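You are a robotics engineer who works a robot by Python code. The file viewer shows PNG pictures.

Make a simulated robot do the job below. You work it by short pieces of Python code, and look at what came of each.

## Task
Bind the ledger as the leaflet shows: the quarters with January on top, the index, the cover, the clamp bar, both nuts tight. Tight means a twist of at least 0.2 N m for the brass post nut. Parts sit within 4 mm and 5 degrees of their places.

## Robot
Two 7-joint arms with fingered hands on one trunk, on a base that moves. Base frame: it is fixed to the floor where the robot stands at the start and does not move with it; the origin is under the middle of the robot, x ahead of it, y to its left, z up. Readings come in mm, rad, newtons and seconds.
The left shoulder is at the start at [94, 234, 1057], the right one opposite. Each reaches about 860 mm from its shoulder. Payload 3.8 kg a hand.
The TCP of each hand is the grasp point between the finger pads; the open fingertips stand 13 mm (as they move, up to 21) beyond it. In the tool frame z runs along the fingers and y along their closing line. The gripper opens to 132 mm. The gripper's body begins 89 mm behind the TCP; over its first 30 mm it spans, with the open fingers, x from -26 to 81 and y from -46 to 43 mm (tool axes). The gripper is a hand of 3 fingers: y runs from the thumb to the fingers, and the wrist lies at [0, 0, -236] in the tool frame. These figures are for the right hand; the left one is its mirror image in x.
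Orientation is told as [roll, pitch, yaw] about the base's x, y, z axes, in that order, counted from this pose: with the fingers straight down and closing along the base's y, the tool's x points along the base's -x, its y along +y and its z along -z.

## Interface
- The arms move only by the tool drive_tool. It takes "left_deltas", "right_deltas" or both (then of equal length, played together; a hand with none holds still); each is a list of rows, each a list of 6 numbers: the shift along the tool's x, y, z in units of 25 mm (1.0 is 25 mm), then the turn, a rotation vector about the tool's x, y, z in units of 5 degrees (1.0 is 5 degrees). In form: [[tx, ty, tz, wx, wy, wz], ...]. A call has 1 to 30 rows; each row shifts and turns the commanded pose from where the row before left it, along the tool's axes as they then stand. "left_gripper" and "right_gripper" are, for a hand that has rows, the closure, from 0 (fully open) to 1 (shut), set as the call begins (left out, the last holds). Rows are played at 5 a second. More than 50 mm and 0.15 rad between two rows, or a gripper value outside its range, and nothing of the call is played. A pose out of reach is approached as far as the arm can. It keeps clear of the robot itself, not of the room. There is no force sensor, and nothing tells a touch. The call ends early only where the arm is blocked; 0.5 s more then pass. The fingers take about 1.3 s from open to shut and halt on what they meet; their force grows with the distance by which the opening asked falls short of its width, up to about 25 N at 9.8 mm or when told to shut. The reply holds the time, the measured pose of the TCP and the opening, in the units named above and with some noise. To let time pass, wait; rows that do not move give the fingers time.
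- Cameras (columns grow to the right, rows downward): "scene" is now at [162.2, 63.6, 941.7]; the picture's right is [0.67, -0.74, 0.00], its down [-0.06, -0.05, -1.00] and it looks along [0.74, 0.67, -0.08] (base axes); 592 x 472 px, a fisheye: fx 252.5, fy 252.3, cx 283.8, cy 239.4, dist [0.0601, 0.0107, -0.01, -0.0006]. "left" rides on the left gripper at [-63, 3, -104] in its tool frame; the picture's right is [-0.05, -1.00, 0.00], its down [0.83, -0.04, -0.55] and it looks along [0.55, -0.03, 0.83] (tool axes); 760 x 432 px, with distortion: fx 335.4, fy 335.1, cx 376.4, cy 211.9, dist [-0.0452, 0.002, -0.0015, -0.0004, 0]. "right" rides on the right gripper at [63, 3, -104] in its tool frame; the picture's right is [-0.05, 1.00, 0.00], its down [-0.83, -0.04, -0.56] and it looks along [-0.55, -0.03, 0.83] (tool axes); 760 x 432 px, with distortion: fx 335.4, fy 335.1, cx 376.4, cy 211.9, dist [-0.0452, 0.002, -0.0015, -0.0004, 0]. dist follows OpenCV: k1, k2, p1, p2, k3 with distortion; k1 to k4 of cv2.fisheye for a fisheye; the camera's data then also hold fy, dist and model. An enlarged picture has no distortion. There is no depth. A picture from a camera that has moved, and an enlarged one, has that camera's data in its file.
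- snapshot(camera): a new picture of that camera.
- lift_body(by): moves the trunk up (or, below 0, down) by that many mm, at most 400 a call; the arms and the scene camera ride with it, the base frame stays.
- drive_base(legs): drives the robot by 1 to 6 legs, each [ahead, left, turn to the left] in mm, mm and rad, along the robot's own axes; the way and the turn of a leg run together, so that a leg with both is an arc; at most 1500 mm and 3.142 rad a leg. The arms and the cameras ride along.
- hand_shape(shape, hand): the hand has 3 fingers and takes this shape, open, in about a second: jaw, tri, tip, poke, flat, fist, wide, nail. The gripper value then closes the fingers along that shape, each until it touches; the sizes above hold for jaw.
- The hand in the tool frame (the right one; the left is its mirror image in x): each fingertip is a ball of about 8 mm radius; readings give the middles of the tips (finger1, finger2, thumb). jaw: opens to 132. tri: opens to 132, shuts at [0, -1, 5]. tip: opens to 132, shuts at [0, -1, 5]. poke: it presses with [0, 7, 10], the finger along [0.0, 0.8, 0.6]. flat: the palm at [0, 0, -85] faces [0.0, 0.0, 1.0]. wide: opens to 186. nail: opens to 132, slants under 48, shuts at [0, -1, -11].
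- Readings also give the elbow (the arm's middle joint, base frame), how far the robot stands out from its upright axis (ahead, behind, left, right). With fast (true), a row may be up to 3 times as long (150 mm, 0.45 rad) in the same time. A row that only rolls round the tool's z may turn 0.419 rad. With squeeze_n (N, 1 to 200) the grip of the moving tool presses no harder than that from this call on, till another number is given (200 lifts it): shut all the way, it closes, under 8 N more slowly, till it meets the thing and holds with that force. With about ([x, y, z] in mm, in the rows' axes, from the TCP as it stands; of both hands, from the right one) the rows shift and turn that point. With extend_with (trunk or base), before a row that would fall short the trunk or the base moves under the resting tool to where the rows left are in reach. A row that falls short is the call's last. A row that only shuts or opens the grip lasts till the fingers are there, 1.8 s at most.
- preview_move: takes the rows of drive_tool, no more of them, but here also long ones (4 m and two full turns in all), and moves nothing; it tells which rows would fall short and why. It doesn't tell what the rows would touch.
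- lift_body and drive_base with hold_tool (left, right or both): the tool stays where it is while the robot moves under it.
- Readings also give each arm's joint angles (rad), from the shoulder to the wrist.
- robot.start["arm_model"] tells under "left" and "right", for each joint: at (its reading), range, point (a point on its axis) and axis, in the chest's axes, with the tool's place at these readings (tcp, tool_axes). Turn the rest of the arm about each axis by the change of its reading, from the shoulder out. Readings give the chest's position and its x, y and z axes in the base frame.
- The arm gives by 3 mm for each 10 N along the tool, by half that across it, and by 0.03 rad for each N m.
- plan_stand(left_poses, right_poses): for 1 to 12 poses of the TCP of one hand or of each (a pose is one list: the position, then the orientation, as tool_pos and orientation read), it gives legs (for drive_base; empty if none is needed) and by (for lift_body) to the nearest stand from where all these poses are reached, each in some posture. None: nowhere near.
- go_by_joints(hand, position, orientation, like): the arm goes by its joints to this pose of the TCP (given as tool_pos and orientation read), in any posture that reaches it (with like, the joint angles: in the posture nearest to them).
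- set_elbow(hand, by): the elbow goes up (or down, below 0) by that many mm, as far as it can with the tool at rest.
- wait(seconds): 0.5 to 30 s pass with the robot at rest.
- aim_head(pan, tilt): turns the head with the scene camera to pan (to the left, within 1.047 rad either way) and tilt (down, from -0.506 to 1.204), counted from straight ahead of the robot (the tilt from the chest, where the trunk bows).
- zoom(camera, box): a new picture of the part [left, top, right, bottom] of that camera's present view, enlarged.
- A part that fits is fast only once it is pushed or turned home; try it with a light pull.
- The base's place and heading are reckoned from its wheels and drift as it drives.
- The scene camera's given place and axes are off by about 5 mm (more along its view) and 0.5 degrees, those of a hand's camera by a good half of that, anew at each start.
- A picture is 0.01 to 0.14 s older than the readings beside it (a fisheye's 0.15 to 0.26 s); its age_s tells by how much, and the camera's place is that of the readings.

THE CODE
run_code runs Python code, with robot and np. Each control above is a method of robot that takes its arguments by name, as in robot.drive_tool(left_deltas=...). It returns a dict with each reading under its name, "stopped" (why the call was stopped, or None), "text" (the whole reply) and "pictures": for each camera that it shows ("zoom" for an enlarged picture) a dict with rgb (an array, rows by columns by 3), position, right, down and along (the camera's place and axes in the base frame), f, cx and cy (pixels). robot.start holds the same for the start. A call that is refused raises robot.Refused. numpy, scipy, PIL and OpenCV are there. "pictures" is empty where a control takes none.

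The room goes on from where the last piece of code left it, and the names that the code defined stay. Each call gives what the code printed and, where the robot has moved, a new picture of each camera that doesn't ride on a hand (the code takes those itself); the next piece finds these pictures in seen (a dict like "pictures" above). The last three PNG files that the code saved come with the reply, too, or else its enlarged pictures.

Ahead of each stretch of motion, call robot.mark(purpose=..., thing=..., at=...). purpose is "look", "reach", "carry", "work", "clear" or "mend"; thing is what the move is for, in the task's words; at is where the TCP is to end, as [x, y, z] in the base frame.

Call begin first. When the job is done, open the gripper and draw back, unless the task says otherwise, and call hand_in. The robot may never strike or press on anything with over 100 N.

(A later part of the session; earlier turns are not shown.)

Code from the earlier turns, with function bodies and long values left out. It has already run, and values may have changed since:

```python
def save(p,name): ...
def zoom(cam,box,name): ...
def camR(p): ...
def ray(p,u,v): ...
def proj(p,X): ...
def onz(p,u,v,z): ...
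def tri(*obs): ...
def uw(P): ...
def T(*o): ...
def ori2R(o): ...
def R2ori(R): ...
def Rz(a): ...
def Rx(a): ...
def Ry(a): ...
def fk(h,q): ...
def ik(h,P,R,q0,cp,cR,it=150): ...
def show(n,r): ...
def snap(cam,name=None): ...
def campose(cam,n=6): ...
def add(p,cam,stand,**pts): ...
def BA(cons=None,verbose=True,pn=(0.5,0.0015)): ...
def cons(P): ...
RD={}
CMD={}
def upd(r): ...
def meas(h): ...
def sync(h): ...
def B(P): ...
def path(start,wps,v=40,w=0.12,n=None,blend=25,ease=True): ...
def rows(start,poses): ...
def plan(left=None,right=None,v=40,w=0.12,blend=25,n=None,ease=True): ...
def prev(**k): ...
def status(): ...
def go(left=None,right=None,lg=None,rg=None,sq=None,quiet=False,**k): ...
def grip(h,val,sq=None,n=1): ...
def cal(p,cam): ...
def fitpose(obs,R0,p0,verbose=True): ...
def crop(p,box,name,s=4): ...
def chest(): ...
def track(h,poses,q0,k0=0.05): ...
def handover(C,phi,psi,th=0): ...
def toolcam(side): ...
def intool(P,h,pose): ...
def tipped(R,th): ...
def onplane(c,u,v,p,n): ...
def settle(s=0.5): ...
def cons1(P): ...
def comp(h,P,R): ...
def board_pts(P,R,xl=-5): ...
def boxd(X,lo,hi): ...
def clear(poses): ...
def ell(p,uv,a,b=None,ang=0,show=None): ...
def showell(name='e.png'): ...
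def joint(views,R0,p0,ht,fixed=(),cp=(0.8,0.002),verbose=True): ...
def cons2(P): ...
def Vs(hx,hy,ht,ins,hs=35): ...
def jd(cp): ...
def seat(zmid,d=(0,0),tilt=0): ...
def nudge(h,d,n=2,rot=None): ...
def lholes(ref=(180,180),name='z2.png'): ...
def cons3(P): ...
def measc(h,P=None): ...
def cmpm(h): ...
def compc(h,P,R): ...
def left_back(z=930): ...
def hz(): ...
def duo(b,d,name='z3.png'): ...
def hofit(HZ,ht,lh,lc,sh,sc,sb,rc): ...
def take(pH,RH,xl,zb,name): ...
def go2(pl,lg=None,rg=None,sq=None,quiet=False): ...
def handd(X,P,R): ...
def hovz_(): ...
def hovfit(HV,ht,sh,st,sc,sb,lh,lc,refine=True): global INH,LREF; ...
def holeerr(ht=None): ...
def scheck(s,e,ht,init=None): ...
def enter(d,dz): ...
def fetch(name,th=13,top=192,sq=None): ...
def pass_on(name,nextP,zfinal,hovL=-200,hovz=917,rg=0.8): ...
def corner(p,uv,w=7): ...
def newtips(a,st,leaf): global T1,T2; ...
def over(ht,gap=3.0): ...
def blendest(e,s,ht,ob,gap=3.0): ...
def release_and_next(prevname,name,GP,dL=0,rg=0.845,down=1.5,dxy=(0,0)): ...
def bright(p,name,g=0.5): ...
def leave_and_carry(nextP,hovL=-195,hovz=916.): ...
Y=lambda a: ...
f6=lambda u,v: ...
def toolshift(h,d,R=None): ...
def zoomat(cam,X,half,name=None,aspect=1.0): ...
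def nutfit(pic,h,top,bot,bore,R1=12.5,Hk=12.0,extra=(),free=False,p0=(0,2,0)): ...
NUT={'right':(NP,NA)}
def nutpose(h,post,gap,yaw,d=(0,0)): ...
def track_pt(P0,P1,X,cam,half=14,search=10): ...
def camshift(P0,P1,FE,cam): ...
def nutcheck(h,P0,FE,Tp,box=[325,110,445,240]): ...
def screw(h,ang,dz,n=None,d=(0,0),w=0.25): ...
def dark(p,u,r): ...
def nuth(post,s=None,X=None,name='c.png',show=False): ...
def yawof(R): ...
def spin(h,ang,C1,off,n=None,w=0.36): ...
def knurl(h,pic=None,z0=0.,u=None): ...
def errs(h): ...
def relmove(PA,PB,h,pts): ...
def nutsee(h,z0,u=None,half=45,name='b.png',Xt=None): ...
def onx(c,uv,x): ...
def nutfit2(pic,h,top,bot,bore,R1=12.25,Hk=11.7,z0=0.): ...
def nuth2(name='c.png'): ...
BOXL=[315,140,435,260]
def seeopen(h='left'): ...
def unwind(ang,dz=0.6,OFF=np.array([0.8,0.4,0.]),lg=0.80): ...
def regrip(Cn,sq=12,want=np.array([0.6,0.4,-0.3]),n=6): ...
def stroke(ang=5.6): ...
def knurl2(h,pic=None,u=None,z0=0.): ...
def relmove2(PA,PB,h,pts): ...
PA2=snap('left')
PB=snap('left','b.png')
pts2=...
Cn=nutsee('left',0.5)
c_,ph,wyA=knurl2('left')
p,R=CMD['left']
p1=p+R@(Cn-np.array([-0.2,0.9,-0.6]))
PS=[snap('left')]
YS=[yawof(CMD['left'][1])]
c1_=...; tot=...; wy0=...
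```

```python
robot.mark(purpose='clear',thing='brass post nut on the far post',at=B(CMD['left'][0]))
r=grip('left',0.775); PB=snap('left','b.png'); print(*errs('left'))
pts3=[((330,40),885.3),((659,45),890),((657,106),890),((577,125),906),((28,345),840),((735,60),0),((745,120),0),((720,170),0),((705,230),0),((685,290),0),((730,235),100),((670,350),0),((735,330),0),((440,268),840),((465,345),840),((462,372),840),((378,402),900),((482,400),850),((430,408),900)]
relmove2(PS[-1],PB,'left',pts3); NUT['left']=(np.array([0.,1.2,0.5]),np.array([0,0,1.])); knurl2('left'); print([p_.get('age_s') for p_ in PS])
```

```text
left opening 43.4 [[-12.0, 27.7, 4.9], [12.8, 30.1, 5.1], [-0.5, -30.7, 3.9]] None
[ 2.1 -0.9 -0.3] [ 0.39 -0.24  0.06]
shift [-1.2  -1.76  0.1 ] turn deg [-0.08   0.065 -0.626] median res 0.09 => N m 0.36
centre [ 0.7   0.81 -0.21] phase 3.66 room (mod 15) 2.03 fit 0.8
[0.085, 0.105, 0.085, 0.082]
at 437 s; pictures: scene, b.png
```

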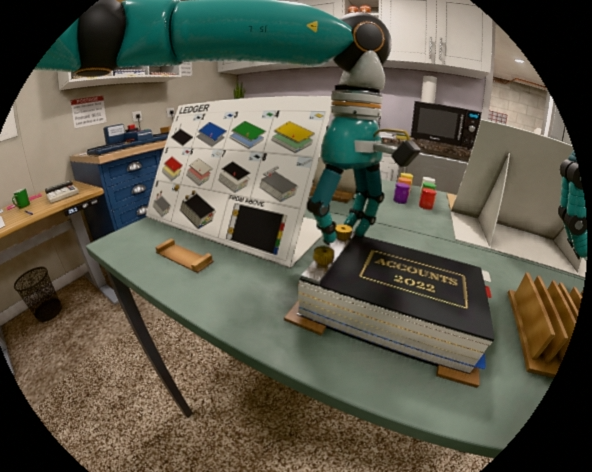

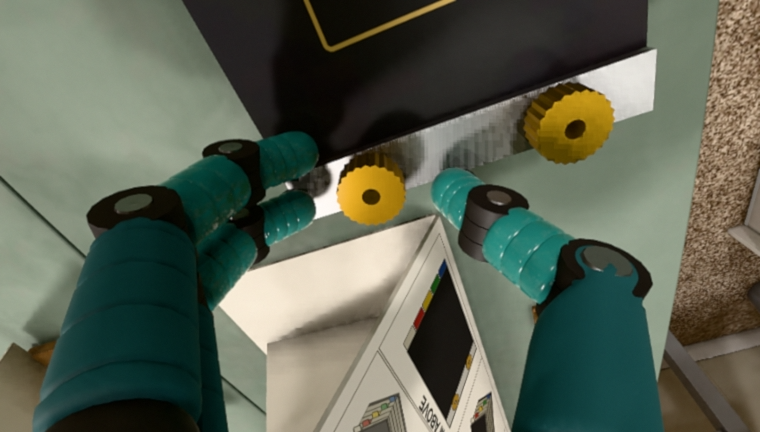

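```python
p,R=CMD['left']; y0=yawof(R)
pl=path(CMD['left'],[(p+[0,0,38],R),(np.array([465,-50,978.]),Y(y0+0.35)),(np.array([375,130,1015.]),Y(-0.6))],v=30,w=0.125,blend=22)
k=next(i for i,x in enumerate(pl) if x[0][0]<470)+1; print(len(pl),k,np.array([x[0] for x in pl]).round(0).tolist())
pr,Rr=CMD['right']; plR=path(CMD['right'],[(np.array([370,-370,1020.]),Y(-0.2))],n=len(pl)-k)
r=robot.preview_move(left_deltas=rows(CMD['left'],pl)); r2=robot.preview_move(right_deltas=rows(CMD['right'],plR)); print(r['text'][:60],r2['text'][:60])
if r['text'].startswith('every row') and r2['text'].startswith('every row'):
    robot.mark(purpose='clear',thing='bound ledger',at=B(pl[-1][0]))
    go2({'left':pl[:k]},quiet=True); go2({'left':pl[k:],'right':plR},lg=0.0,rg=0.0); settle()
    z=zoom('scene',[275,205,515,400],'a.png'); z2=zoom('scene',[280,215,380,345],'b.png'); z3=zoom('scene',[470,200,592,400],'c.png')
```

```text
15 5 [[503.0, -69.0, 915.0], [502.0, -68.0, 936.0], [493.0, -64.0, 953.0], [480.0, -57.0, 964.0], [468.0, -50.0, 975.0], [457.0, -34.0, 981.0], [447.0, -14.0, 985.0], [437.0, 6.0, 990.0], [427.0, 27.0, 994.0], [417.0, 47.0, 998.0], [407.0, 67.0, 1002.0], [397.0, 87.0, 1006.0], [387.0, 107.0, 1010.0], [379.0, 123.0, 1014.0], [375.0, 130.0, 1015.0]]
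every row is in reach
left fingertips at the last pose, as n every row is in reach
right fingertips at the last pose, as 
t 440.4 rows 10
left [ 376.3  128.4 1016.6] err [ 1.3 -1.6  1.6] [ 0.09 -0.27  0.23] open 184.5 q [1.429, 1.557, -1.119, 2.08, -1.37, 1.545, -1.333]
right [ 367.9 -368.1 1025.3] err [-2.1  1.9  5.3] [-0.09  0.43 -0.23] open 131.2 q [1.7, 1.25, -1.272, 2.185, 1.817, -1.525, -0.028]
a.png 1.60 times; it has an f, cx and cy of its own (592, 592, 3) 405.1 15.7 131.9
b.png 4.19 times; it has an f, cx and cy of its own (592, 592, 3) 1057.5 83.6 106.6
c.png 0.55 times; it has an f, cx and cy of its own (592, 592, 3) 138.0 295.8 295.8
at 441 s; pictures: scene, a.png, b.png, c.png
```

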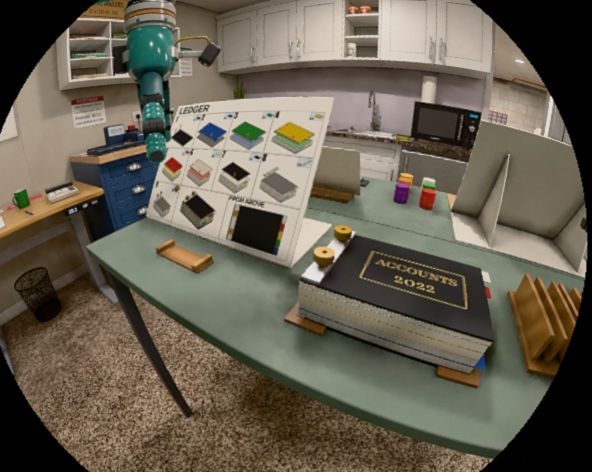

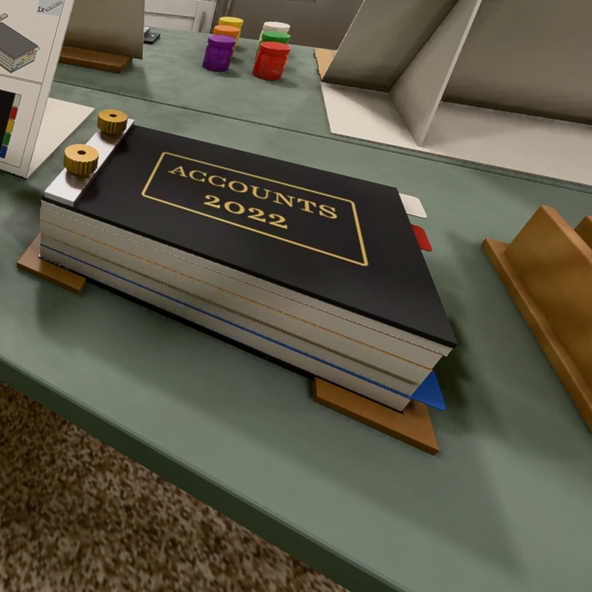

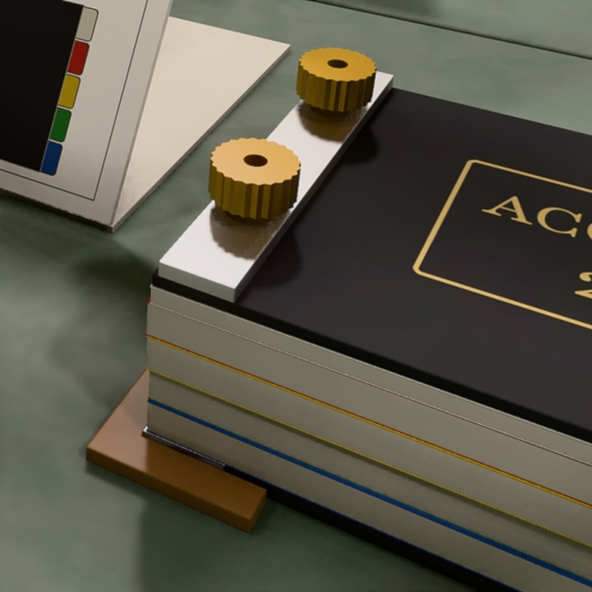

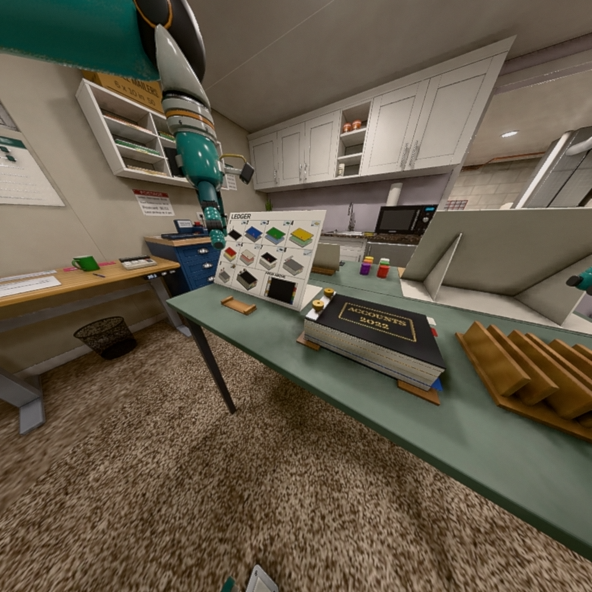

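```python
PR=snap('right','a.png'); zr=zoomat('right',np.array([470,-275,860.]),110,'b.png',aspect=1.5)
zs=zoom('scene',[440,310,510,385],'c.png'); print(proj(cal(zs,'scene'),[[399,-270,885.3],[399,-270,824]]))
```

```text
c.png 3.82 times; it has an f, cx and cy of its own (592, 592, 3) 963.6 -682.4 -269.0
[[370.658 237.122]
 [225.472 407.755]]
at 441 s; pictures: a.png, b.png, c.png
```

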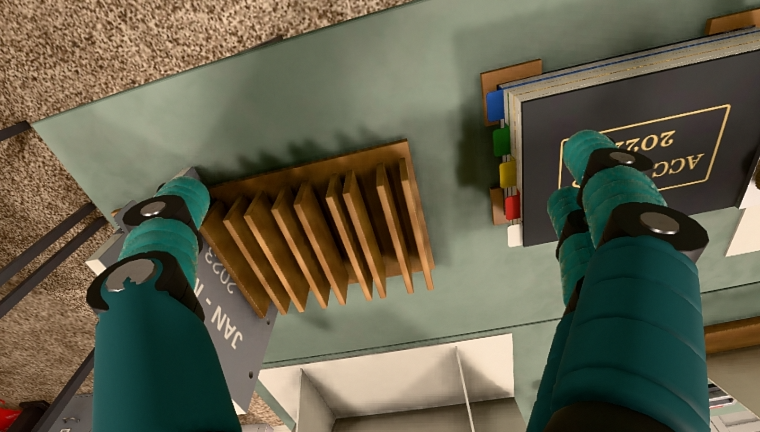

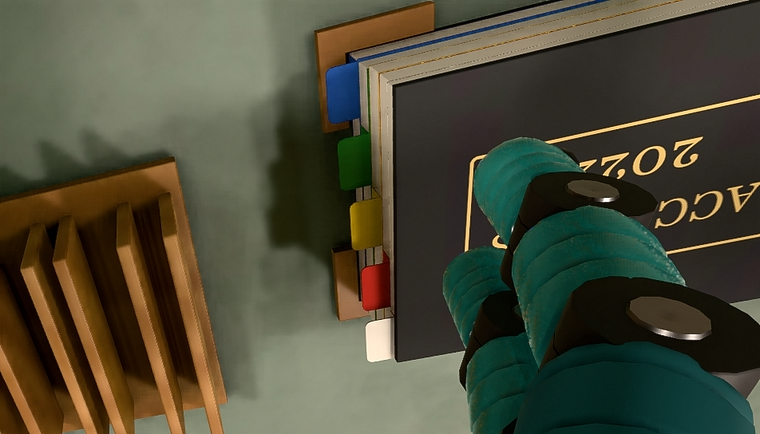

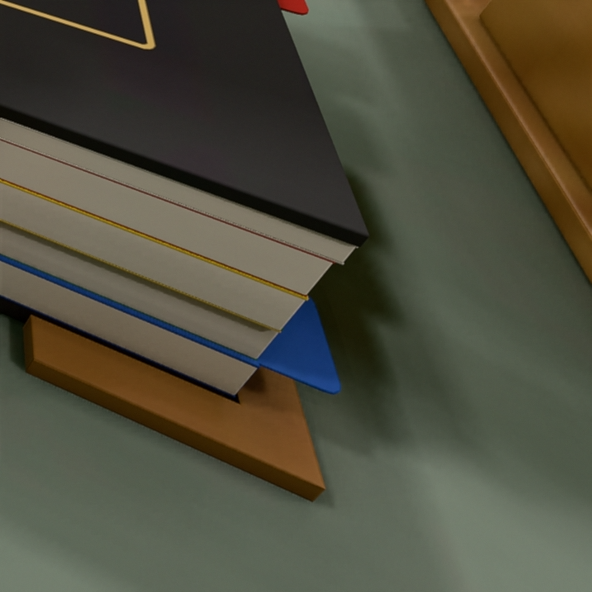

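Request:
hand_in()

```text
Handed in.
```

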